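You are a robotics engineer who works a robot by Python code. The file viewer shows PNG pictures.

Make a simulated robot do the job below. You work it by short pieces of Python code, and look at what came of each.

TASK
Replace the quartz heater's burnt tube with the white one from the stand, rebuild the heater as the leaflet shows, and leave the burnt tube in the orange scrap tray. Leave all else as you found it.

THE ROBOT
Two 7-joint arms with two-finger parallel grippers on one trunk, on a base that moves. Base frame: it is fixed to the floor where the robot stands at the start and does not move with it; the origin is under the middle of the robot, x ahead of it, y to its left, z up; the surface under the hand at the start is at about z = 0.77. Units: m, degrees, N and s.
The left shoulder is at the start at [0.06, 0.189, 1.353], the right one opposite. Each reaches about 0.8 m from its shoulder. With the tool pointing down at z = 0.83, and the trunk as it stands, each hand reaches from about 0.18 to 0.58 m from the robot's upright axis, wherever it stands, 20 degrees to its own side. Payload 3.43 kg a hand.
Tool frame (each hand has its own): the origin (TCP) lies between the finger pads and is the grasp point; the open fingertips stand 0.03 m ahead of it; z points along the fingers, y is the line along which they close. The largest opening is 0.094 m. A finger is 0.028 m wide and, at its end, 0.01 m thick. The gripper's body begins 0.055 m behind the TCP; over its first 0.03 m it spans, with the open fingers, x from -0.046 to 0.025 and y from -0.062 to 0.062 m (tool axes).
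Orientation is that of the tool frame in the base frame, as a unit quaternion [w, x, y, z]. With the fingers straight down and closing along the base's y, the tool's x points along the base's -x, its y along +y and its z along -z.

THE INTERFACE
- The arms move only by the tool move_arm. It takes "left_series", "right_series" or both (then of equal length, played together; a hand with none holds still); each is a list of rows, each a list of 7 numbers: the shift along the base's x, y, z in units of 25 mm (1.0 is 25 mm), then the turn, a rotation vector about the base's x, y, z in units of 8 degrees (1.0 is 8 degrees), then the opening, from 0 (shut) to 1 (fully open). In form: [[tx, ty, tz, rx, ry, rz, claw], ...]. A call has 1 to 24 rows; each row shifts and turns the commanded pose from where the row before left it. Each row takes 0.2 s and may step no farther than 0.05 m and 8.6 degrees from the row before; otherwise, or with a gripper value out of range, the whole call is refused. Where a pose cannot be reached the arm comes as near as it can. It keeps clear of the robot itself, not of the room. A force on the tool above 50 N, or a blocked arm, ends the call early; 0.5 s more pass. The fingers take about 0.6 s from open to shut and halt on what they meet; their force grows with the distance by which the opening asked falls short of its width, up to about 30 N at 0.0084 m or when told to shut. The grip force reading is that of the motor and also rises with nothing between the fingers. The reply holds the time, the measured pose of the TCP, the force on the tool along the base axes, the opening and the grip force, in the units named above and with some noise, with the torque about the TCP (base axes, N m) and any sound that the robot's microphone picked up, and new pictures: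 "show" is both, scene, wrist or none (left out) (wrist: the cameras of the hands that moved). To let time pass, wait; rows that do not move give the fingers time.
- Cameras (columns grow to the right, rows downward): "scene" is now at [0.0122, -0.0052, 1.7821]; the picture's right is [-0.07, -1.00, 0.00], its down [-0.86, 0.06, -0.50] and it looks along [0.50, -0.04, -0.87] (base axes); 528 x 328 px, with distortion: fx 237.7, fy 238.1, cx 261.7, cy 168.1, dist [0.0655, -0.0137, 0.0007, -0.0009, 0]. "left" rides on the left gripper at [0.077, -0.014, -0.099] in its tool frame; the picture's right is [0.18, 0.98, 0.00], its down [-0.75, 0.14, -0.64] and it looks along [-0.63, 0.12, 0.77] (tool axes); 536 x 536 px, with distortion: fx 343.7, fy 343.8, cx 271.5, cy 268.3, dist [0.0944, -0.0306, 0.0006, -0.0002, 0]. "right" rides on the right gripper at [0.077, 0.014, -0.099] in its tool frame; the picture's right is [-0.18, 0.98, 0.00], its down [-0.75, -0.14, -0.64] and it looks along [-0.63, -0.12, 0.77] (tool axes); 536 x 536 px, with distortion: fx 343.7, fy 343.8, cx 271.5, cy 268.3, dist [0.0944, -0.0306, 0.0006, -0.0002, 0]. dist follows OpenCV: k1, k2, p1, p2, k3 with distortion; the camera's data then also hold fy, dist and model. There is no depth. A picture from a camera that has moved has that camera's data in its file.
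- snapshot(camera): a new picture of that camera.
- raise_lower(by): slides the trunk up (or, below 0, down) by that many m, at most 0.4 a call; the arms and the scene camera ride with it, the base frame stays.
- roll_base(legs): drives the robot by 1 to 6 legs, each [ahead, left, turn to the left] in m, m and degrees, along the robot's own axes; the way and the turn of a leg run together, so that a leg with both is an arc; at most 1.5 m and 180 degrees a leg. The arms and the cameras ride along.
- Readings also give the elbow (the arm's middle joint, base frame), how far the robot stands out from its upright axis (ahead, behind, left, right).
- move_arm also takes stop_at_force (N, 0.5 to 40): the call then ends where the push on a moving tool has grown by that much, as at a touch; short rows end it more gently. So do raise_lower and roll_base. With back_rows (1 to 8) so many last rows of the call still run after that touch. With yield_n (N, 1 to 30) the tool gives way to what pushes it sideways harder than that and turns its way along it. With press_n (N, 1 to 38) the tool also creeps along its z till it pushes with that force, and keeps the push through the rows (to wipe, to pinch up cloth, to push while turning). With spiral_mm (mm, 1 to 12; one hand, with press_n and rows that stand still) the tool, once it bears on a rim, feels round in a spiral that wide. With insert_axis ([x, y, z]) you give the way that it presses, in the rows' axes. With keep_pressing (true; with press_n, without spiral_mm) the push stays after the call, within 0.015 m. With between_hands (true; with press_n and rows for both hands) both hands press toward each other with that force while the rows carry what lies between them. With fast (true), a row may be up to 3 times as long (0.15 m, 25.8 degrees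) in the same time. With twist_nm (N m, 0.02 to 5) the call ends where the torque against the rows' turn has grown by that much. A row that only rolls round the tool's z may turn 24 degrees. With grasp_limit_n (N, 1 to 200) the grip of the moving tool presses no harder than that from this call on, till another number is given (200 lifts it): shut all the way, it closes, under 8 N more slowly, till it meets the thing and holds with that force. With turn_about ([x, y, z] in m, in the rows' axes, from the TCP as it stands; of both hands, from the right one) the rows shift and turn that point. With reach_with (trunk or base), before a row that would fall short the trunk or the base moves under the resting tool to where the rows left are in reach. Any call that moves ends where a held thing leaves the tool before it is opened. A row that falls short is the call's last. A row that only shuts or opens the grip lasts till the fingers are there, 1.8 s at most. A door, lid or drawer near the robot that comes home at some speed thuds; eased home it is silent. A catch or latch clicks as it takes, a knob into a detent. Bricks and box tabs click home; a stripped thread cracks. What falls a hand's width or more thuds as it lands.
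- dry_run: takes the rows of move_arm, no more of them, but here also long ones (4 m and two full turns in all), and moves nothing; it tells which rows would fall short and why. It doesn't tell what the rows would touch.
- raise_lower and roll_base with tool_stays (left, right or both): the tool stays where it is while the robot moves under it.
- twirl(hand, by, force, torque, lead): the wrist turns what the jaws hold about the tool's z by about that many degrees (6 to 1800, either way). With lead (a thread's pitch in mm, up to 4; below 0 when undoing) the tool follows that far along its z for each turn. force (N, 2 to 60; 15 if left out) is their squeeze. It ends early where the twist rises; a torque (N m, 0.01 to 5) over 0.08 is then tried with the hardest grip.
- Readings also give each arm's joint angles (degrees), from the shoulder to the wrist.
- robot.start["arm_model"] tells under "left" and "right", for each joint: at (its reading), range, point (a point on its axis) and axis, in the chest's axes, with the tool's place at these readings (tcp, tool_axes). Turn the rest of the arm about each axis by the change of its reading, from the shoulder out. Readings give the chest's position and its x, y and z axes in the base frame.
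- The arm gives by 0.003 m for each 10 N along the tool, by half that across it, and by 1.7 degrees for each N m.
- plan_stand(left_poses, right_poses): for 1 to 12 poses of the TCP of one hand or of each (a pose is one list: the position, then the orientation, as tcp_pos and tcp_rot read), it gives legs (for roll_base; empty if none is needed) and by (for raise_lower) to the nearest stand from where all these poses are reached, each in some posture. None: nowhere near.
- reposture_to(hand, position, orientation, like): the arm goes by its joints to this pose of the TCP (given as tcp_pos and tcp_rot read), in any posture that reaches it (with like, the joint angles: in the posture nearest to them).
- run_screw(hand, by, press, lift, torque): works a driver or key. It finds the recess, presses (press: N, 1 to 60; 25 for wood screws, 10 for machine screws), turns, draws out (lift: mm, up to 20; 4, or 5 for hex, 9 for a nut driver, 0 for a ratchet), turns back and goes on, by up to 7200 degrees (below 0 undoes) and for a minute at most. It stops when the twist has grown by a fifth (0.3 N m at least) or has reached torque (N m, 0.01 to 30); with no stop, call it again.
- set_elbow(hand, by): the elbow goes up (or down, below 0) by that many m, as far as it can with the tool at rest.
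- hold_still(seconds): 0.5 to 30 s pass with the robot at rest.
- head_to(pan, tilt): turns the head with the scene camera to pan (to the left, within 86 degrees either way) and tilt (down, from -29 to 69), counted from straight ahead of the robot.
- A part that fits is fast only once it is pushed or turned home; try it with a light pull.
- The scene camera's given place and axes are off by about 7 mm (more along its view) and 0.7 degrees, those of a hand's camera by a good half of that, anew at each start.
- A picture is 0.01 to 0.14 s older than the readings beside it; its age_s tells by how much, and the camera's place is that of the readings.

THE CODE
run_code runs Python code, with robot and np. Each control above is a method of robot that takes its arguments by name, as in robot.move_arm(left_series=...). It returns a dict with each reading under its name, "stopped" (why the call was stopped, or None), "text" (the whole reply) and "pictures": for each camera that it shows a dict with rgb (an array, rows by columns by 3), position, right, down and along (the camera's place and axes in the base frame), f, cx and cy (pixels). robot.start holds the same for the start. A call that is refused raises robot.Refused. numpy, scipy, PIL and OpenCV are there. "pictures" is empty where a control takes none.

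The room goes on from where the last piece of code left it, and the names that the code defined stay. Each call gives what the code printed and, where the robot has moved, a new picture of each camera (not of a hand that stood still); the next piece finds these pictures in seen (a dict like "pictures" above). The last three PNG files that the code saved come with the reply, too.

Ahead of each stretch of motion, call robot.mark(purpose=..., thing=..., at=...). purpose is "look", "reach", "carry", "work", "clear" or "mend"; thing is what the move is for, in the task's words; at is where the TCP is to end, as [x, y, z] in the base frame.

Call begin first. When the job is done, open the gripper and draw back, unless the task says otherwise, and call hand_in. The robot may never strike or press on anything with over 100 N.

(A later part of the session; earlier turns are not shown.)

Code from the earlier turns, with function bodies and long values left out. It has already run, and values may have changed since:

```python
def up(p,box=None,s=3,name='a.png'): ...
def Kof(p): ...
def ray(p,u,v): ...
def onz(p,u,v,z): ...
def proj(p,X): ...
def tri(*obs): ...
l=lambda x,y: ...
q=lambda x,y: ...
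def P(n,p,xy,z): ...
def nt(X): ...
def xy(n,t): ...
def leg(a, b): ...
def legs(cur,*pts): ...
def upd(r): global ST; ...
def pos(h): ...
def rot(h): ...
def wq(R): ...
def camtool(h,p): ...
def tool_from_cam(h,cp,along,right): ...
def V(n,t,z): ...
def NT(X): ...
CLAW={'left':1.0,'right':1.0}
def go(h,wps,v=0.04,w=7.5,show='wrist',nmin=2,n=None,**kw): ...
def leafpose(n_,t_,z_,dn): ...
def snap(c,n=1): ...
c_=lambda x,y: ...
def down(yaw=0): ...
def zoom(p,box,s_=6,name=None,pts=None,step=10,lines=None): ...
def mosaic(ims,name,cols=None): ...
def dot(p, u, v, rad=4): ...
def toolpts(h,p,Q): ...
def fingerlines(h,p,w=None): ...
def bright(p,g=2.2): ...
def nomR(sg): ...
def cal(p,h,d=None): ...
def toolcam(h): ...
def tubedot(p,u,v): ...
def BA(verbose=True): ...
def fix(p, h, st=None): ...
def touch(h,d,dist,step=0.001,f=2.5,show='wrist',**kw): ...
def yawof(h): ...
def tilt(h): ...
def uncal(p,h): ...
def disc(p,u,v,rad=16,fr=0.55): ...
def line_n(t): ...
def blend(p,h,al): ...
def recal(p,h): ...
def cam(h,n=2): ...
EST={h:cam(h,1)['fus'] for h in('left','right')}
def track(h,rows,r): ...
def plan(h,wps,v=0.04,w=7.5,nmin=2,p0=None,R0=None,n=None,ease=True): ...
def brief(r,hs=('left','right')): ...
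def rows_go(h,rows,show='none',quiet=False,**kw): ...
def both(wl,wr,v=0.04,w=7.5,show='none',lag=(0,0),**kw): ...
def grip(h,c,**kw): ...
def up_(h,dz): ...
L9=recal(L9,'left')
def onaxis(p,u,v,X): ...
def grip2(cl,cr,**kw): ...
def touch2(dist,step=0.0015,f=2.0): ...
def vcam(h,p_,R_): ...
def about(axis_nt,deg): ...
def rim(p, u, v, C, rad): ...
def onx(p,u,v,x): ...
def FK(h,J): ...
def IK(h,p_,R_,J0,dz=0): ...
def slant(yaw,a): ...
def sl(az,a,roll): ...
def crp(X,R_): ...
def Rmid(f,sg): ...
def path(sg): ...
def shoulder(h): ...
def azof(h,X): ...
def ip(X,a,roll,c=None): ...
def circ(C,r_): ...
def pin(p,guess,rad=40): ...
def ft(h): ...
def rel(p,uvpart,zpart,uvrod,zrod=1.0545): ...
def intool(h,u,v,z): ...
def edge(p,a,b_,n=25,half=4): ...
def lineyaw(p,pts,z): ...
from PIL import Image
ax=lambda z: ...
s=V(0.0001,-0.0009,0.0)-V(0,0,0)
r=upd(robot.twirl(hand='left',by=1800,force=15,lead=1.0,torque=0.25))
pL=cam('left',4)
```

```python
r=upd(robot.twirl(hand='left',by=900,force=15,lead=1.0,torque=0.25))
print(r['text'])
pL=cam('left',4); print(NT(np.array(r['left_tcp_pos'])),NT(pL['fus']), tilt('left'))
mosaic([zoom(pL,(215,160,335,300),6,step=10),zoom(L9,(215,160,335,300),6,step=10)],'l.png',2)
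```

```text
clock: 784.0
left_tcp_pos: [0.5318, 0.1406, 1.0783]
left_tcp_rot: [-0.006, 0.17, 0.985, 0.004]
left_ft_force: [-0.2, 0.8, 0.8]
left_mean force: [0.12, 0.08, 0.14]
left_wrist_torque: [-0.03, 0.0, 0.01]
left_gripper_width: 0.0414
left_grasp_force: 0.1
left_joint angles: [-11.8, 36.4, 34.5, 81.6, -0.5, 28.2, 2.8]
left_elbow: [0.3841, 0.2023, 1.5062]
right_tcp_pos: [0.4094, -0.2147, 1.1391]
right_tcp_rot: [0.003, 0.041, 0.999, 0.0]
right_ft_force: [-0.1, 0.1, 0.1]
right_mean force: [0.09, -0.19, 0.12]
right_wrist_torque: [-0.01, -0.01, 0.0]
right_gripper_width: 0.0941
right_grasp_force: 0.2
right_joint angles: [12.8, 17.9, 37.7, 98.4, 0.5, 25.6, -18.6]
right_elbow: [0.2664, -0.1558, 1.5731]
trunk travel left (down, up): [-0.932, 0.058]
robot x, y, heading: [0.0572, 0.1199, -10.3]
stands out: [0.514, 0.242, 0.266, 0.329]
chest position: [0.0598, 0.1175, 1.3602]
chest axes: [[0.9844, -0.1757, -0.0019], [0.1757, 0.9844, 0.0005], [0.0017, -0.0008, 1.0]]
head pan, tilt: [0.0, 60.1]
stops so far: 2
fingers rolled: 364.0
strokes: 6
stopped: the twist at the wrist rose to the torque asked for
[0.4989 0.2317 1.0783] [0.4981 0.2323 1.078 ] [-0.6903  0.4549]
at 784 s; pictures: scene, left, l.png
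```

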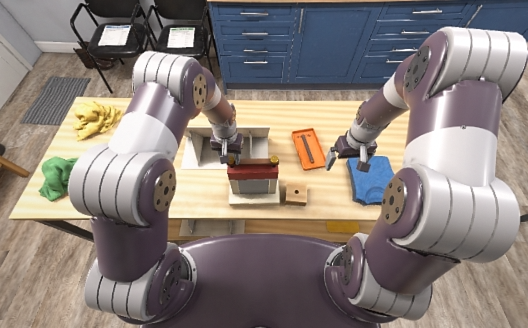

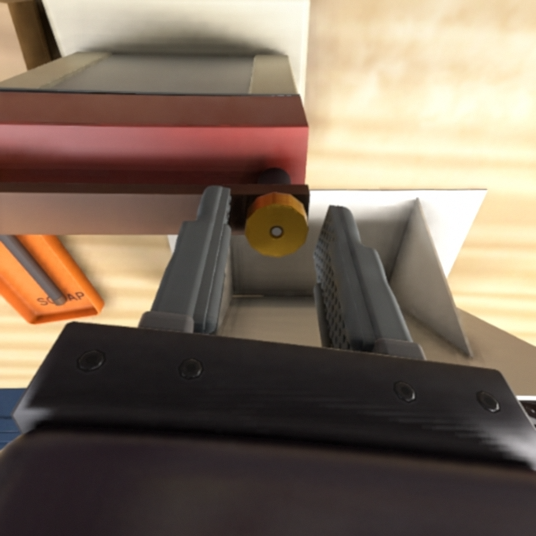

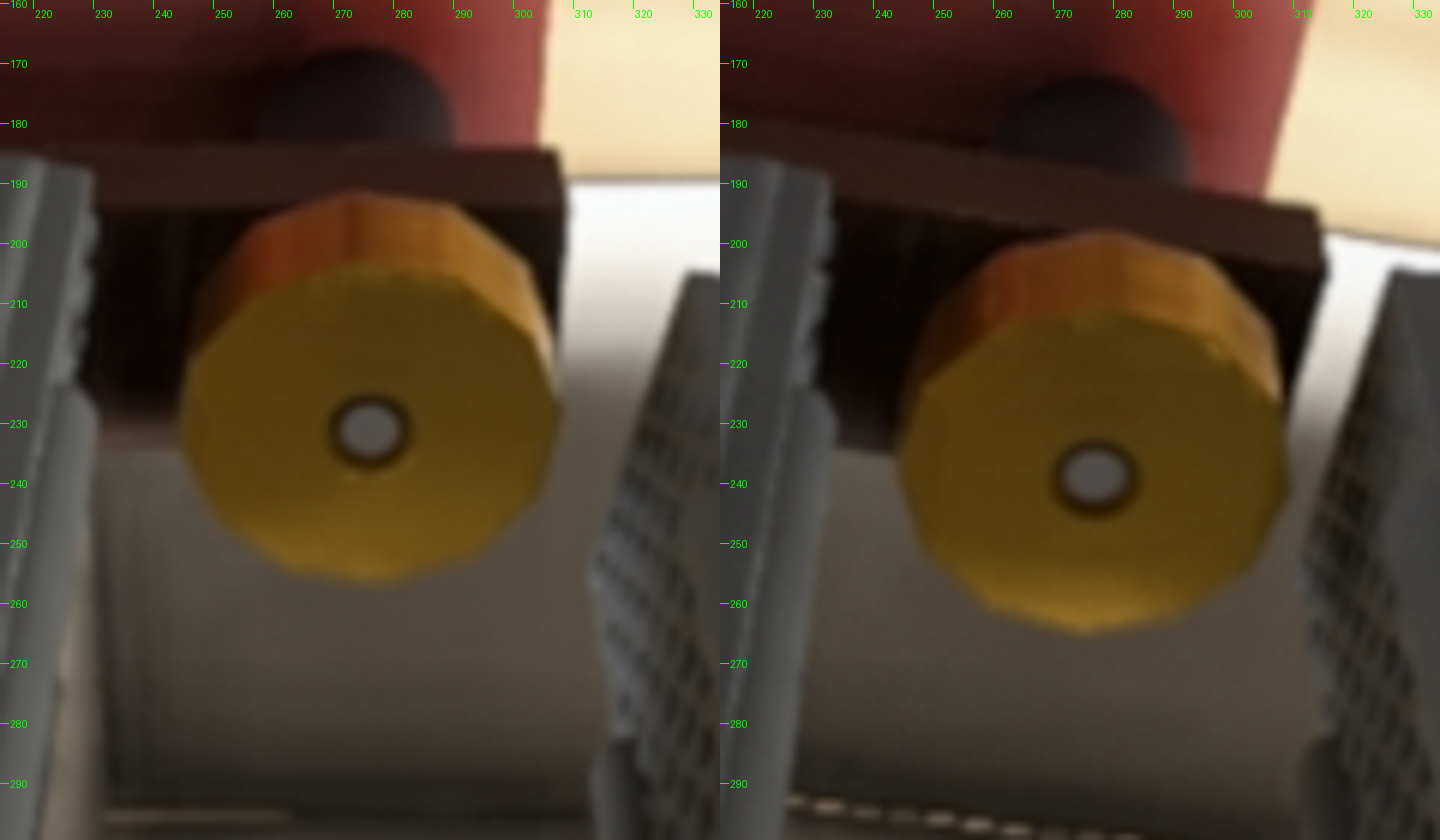

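```python
EST['left']=pL['fus'];CLAW['left']=0.44
restL=V(0.44,0.40,1.15)
robot.mark(purpose='clear',thing='left brass thumb nut',at=restL.tolist())
go('left',[(up_('left',0.05),None,0.6),(restL,down(-12),1.0)],v=0.028)
pS=snap('scene',8); pL=cam('left',3); pR=cam('right',3)
zoom(pS,(140,100,400,235),5,'s.png',step=20)
S0=robot.start['pictures']['scene']
Image.fromarray(S0['rgb']).resize((1056,656),Image.LANCZOS).save('s0.png')
Image.fromarray(pS['rgb'].astype(np.uint8)).resize((1056,656),Image.LANCZOS).save('s1.png')
```

```text
left est [0.4399 0.4    1.149 ] read [0.4397 0.4004 1.1484] yaw -12.05 tilt [-0.12 -0.46] F [0.1, -0.3, -0.3] T [-0.02, 0.01, -0.01] w 0.0915 g 0.1
 * stops so far : 2
at 787 s; pictures: scene, left, s.png, s0.png, s1.png
```

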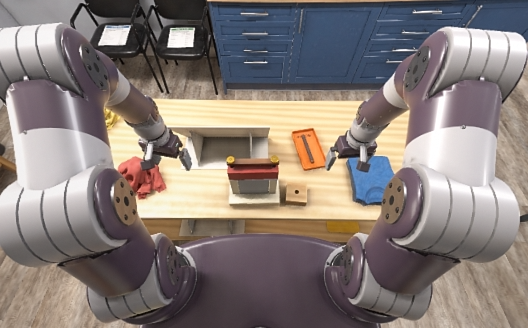

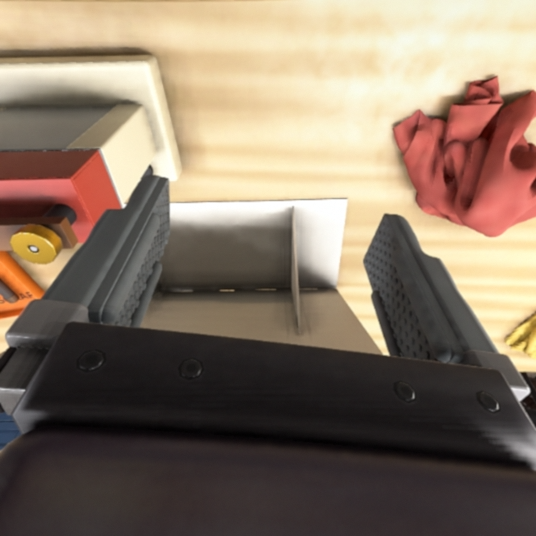

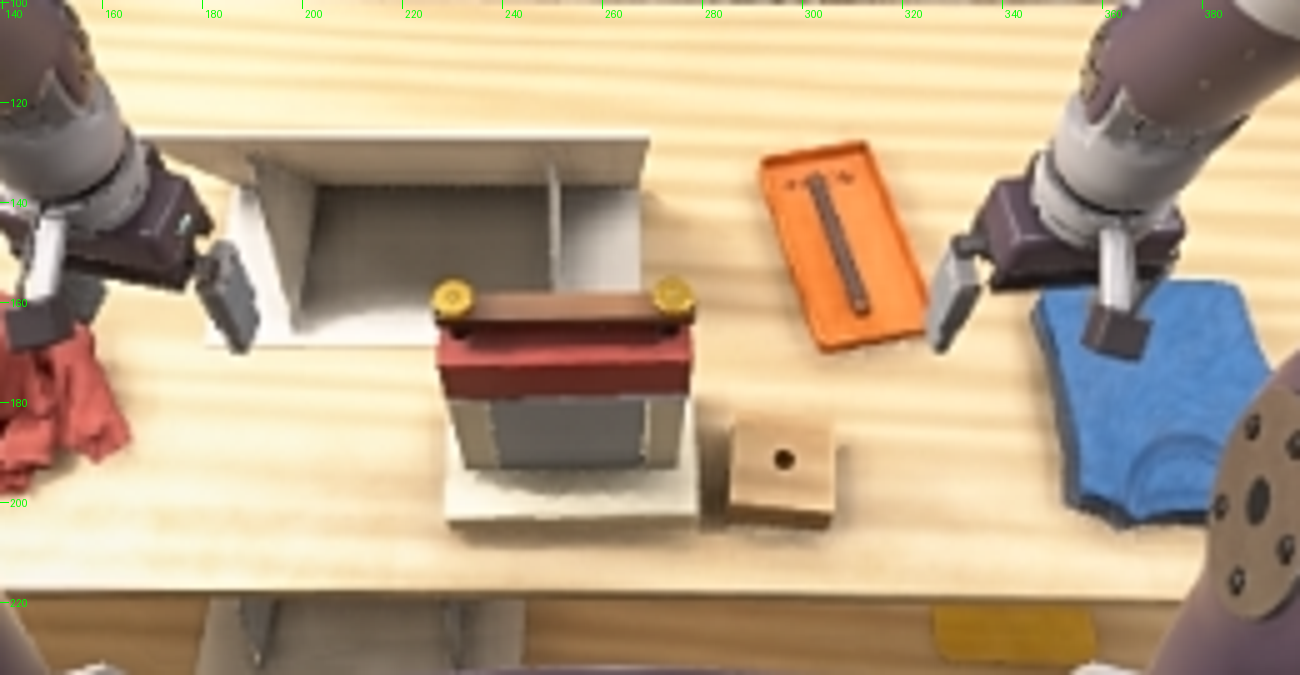

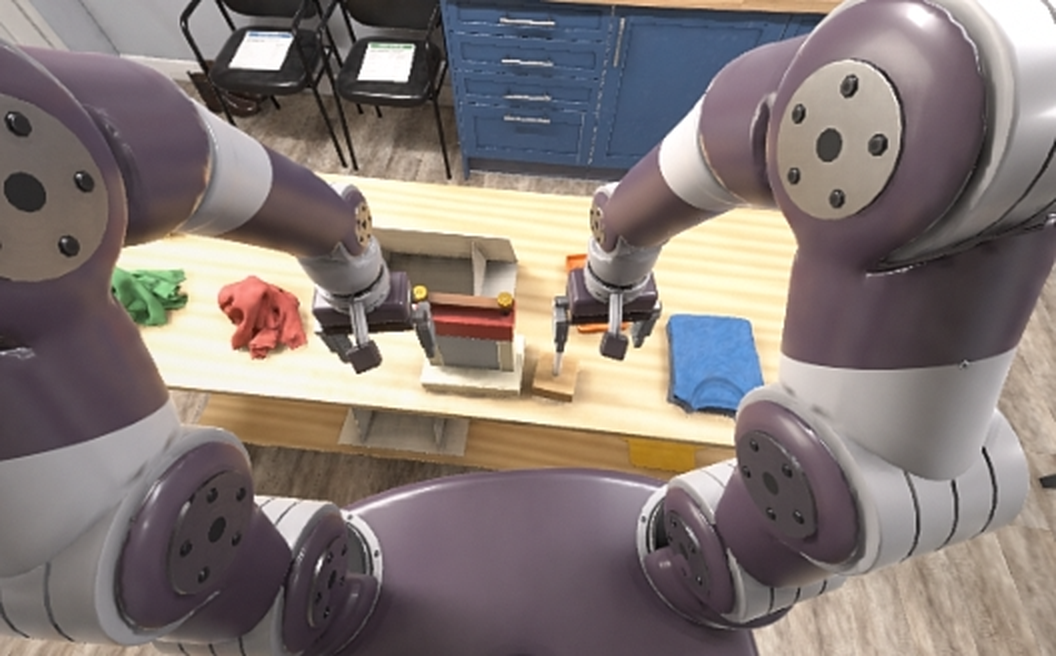

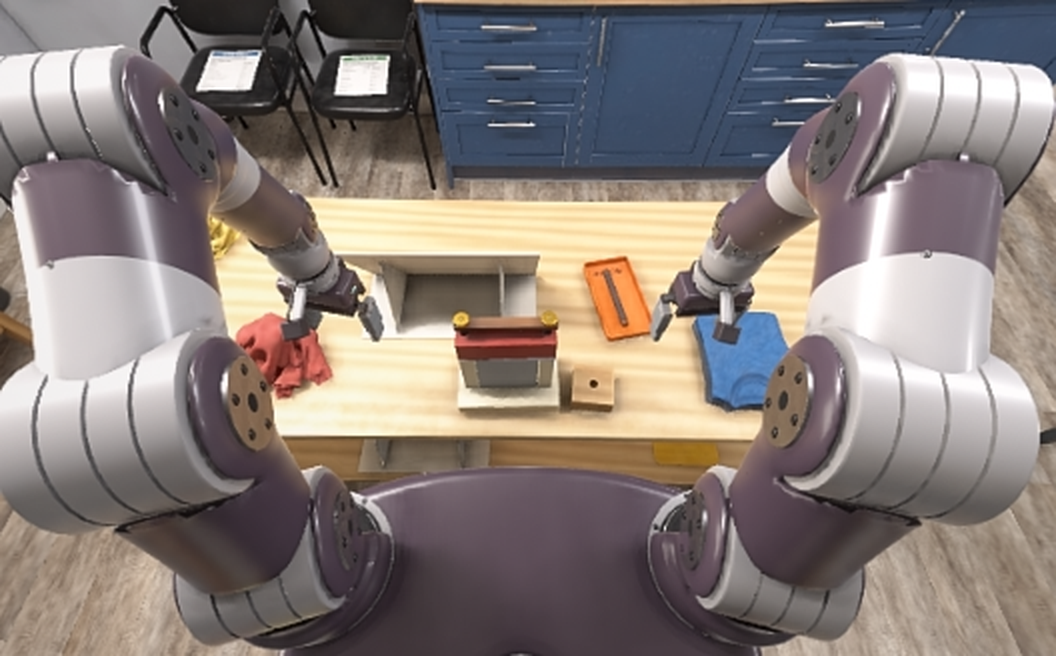

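Request:
hand_in()

```text
Handed in.
```

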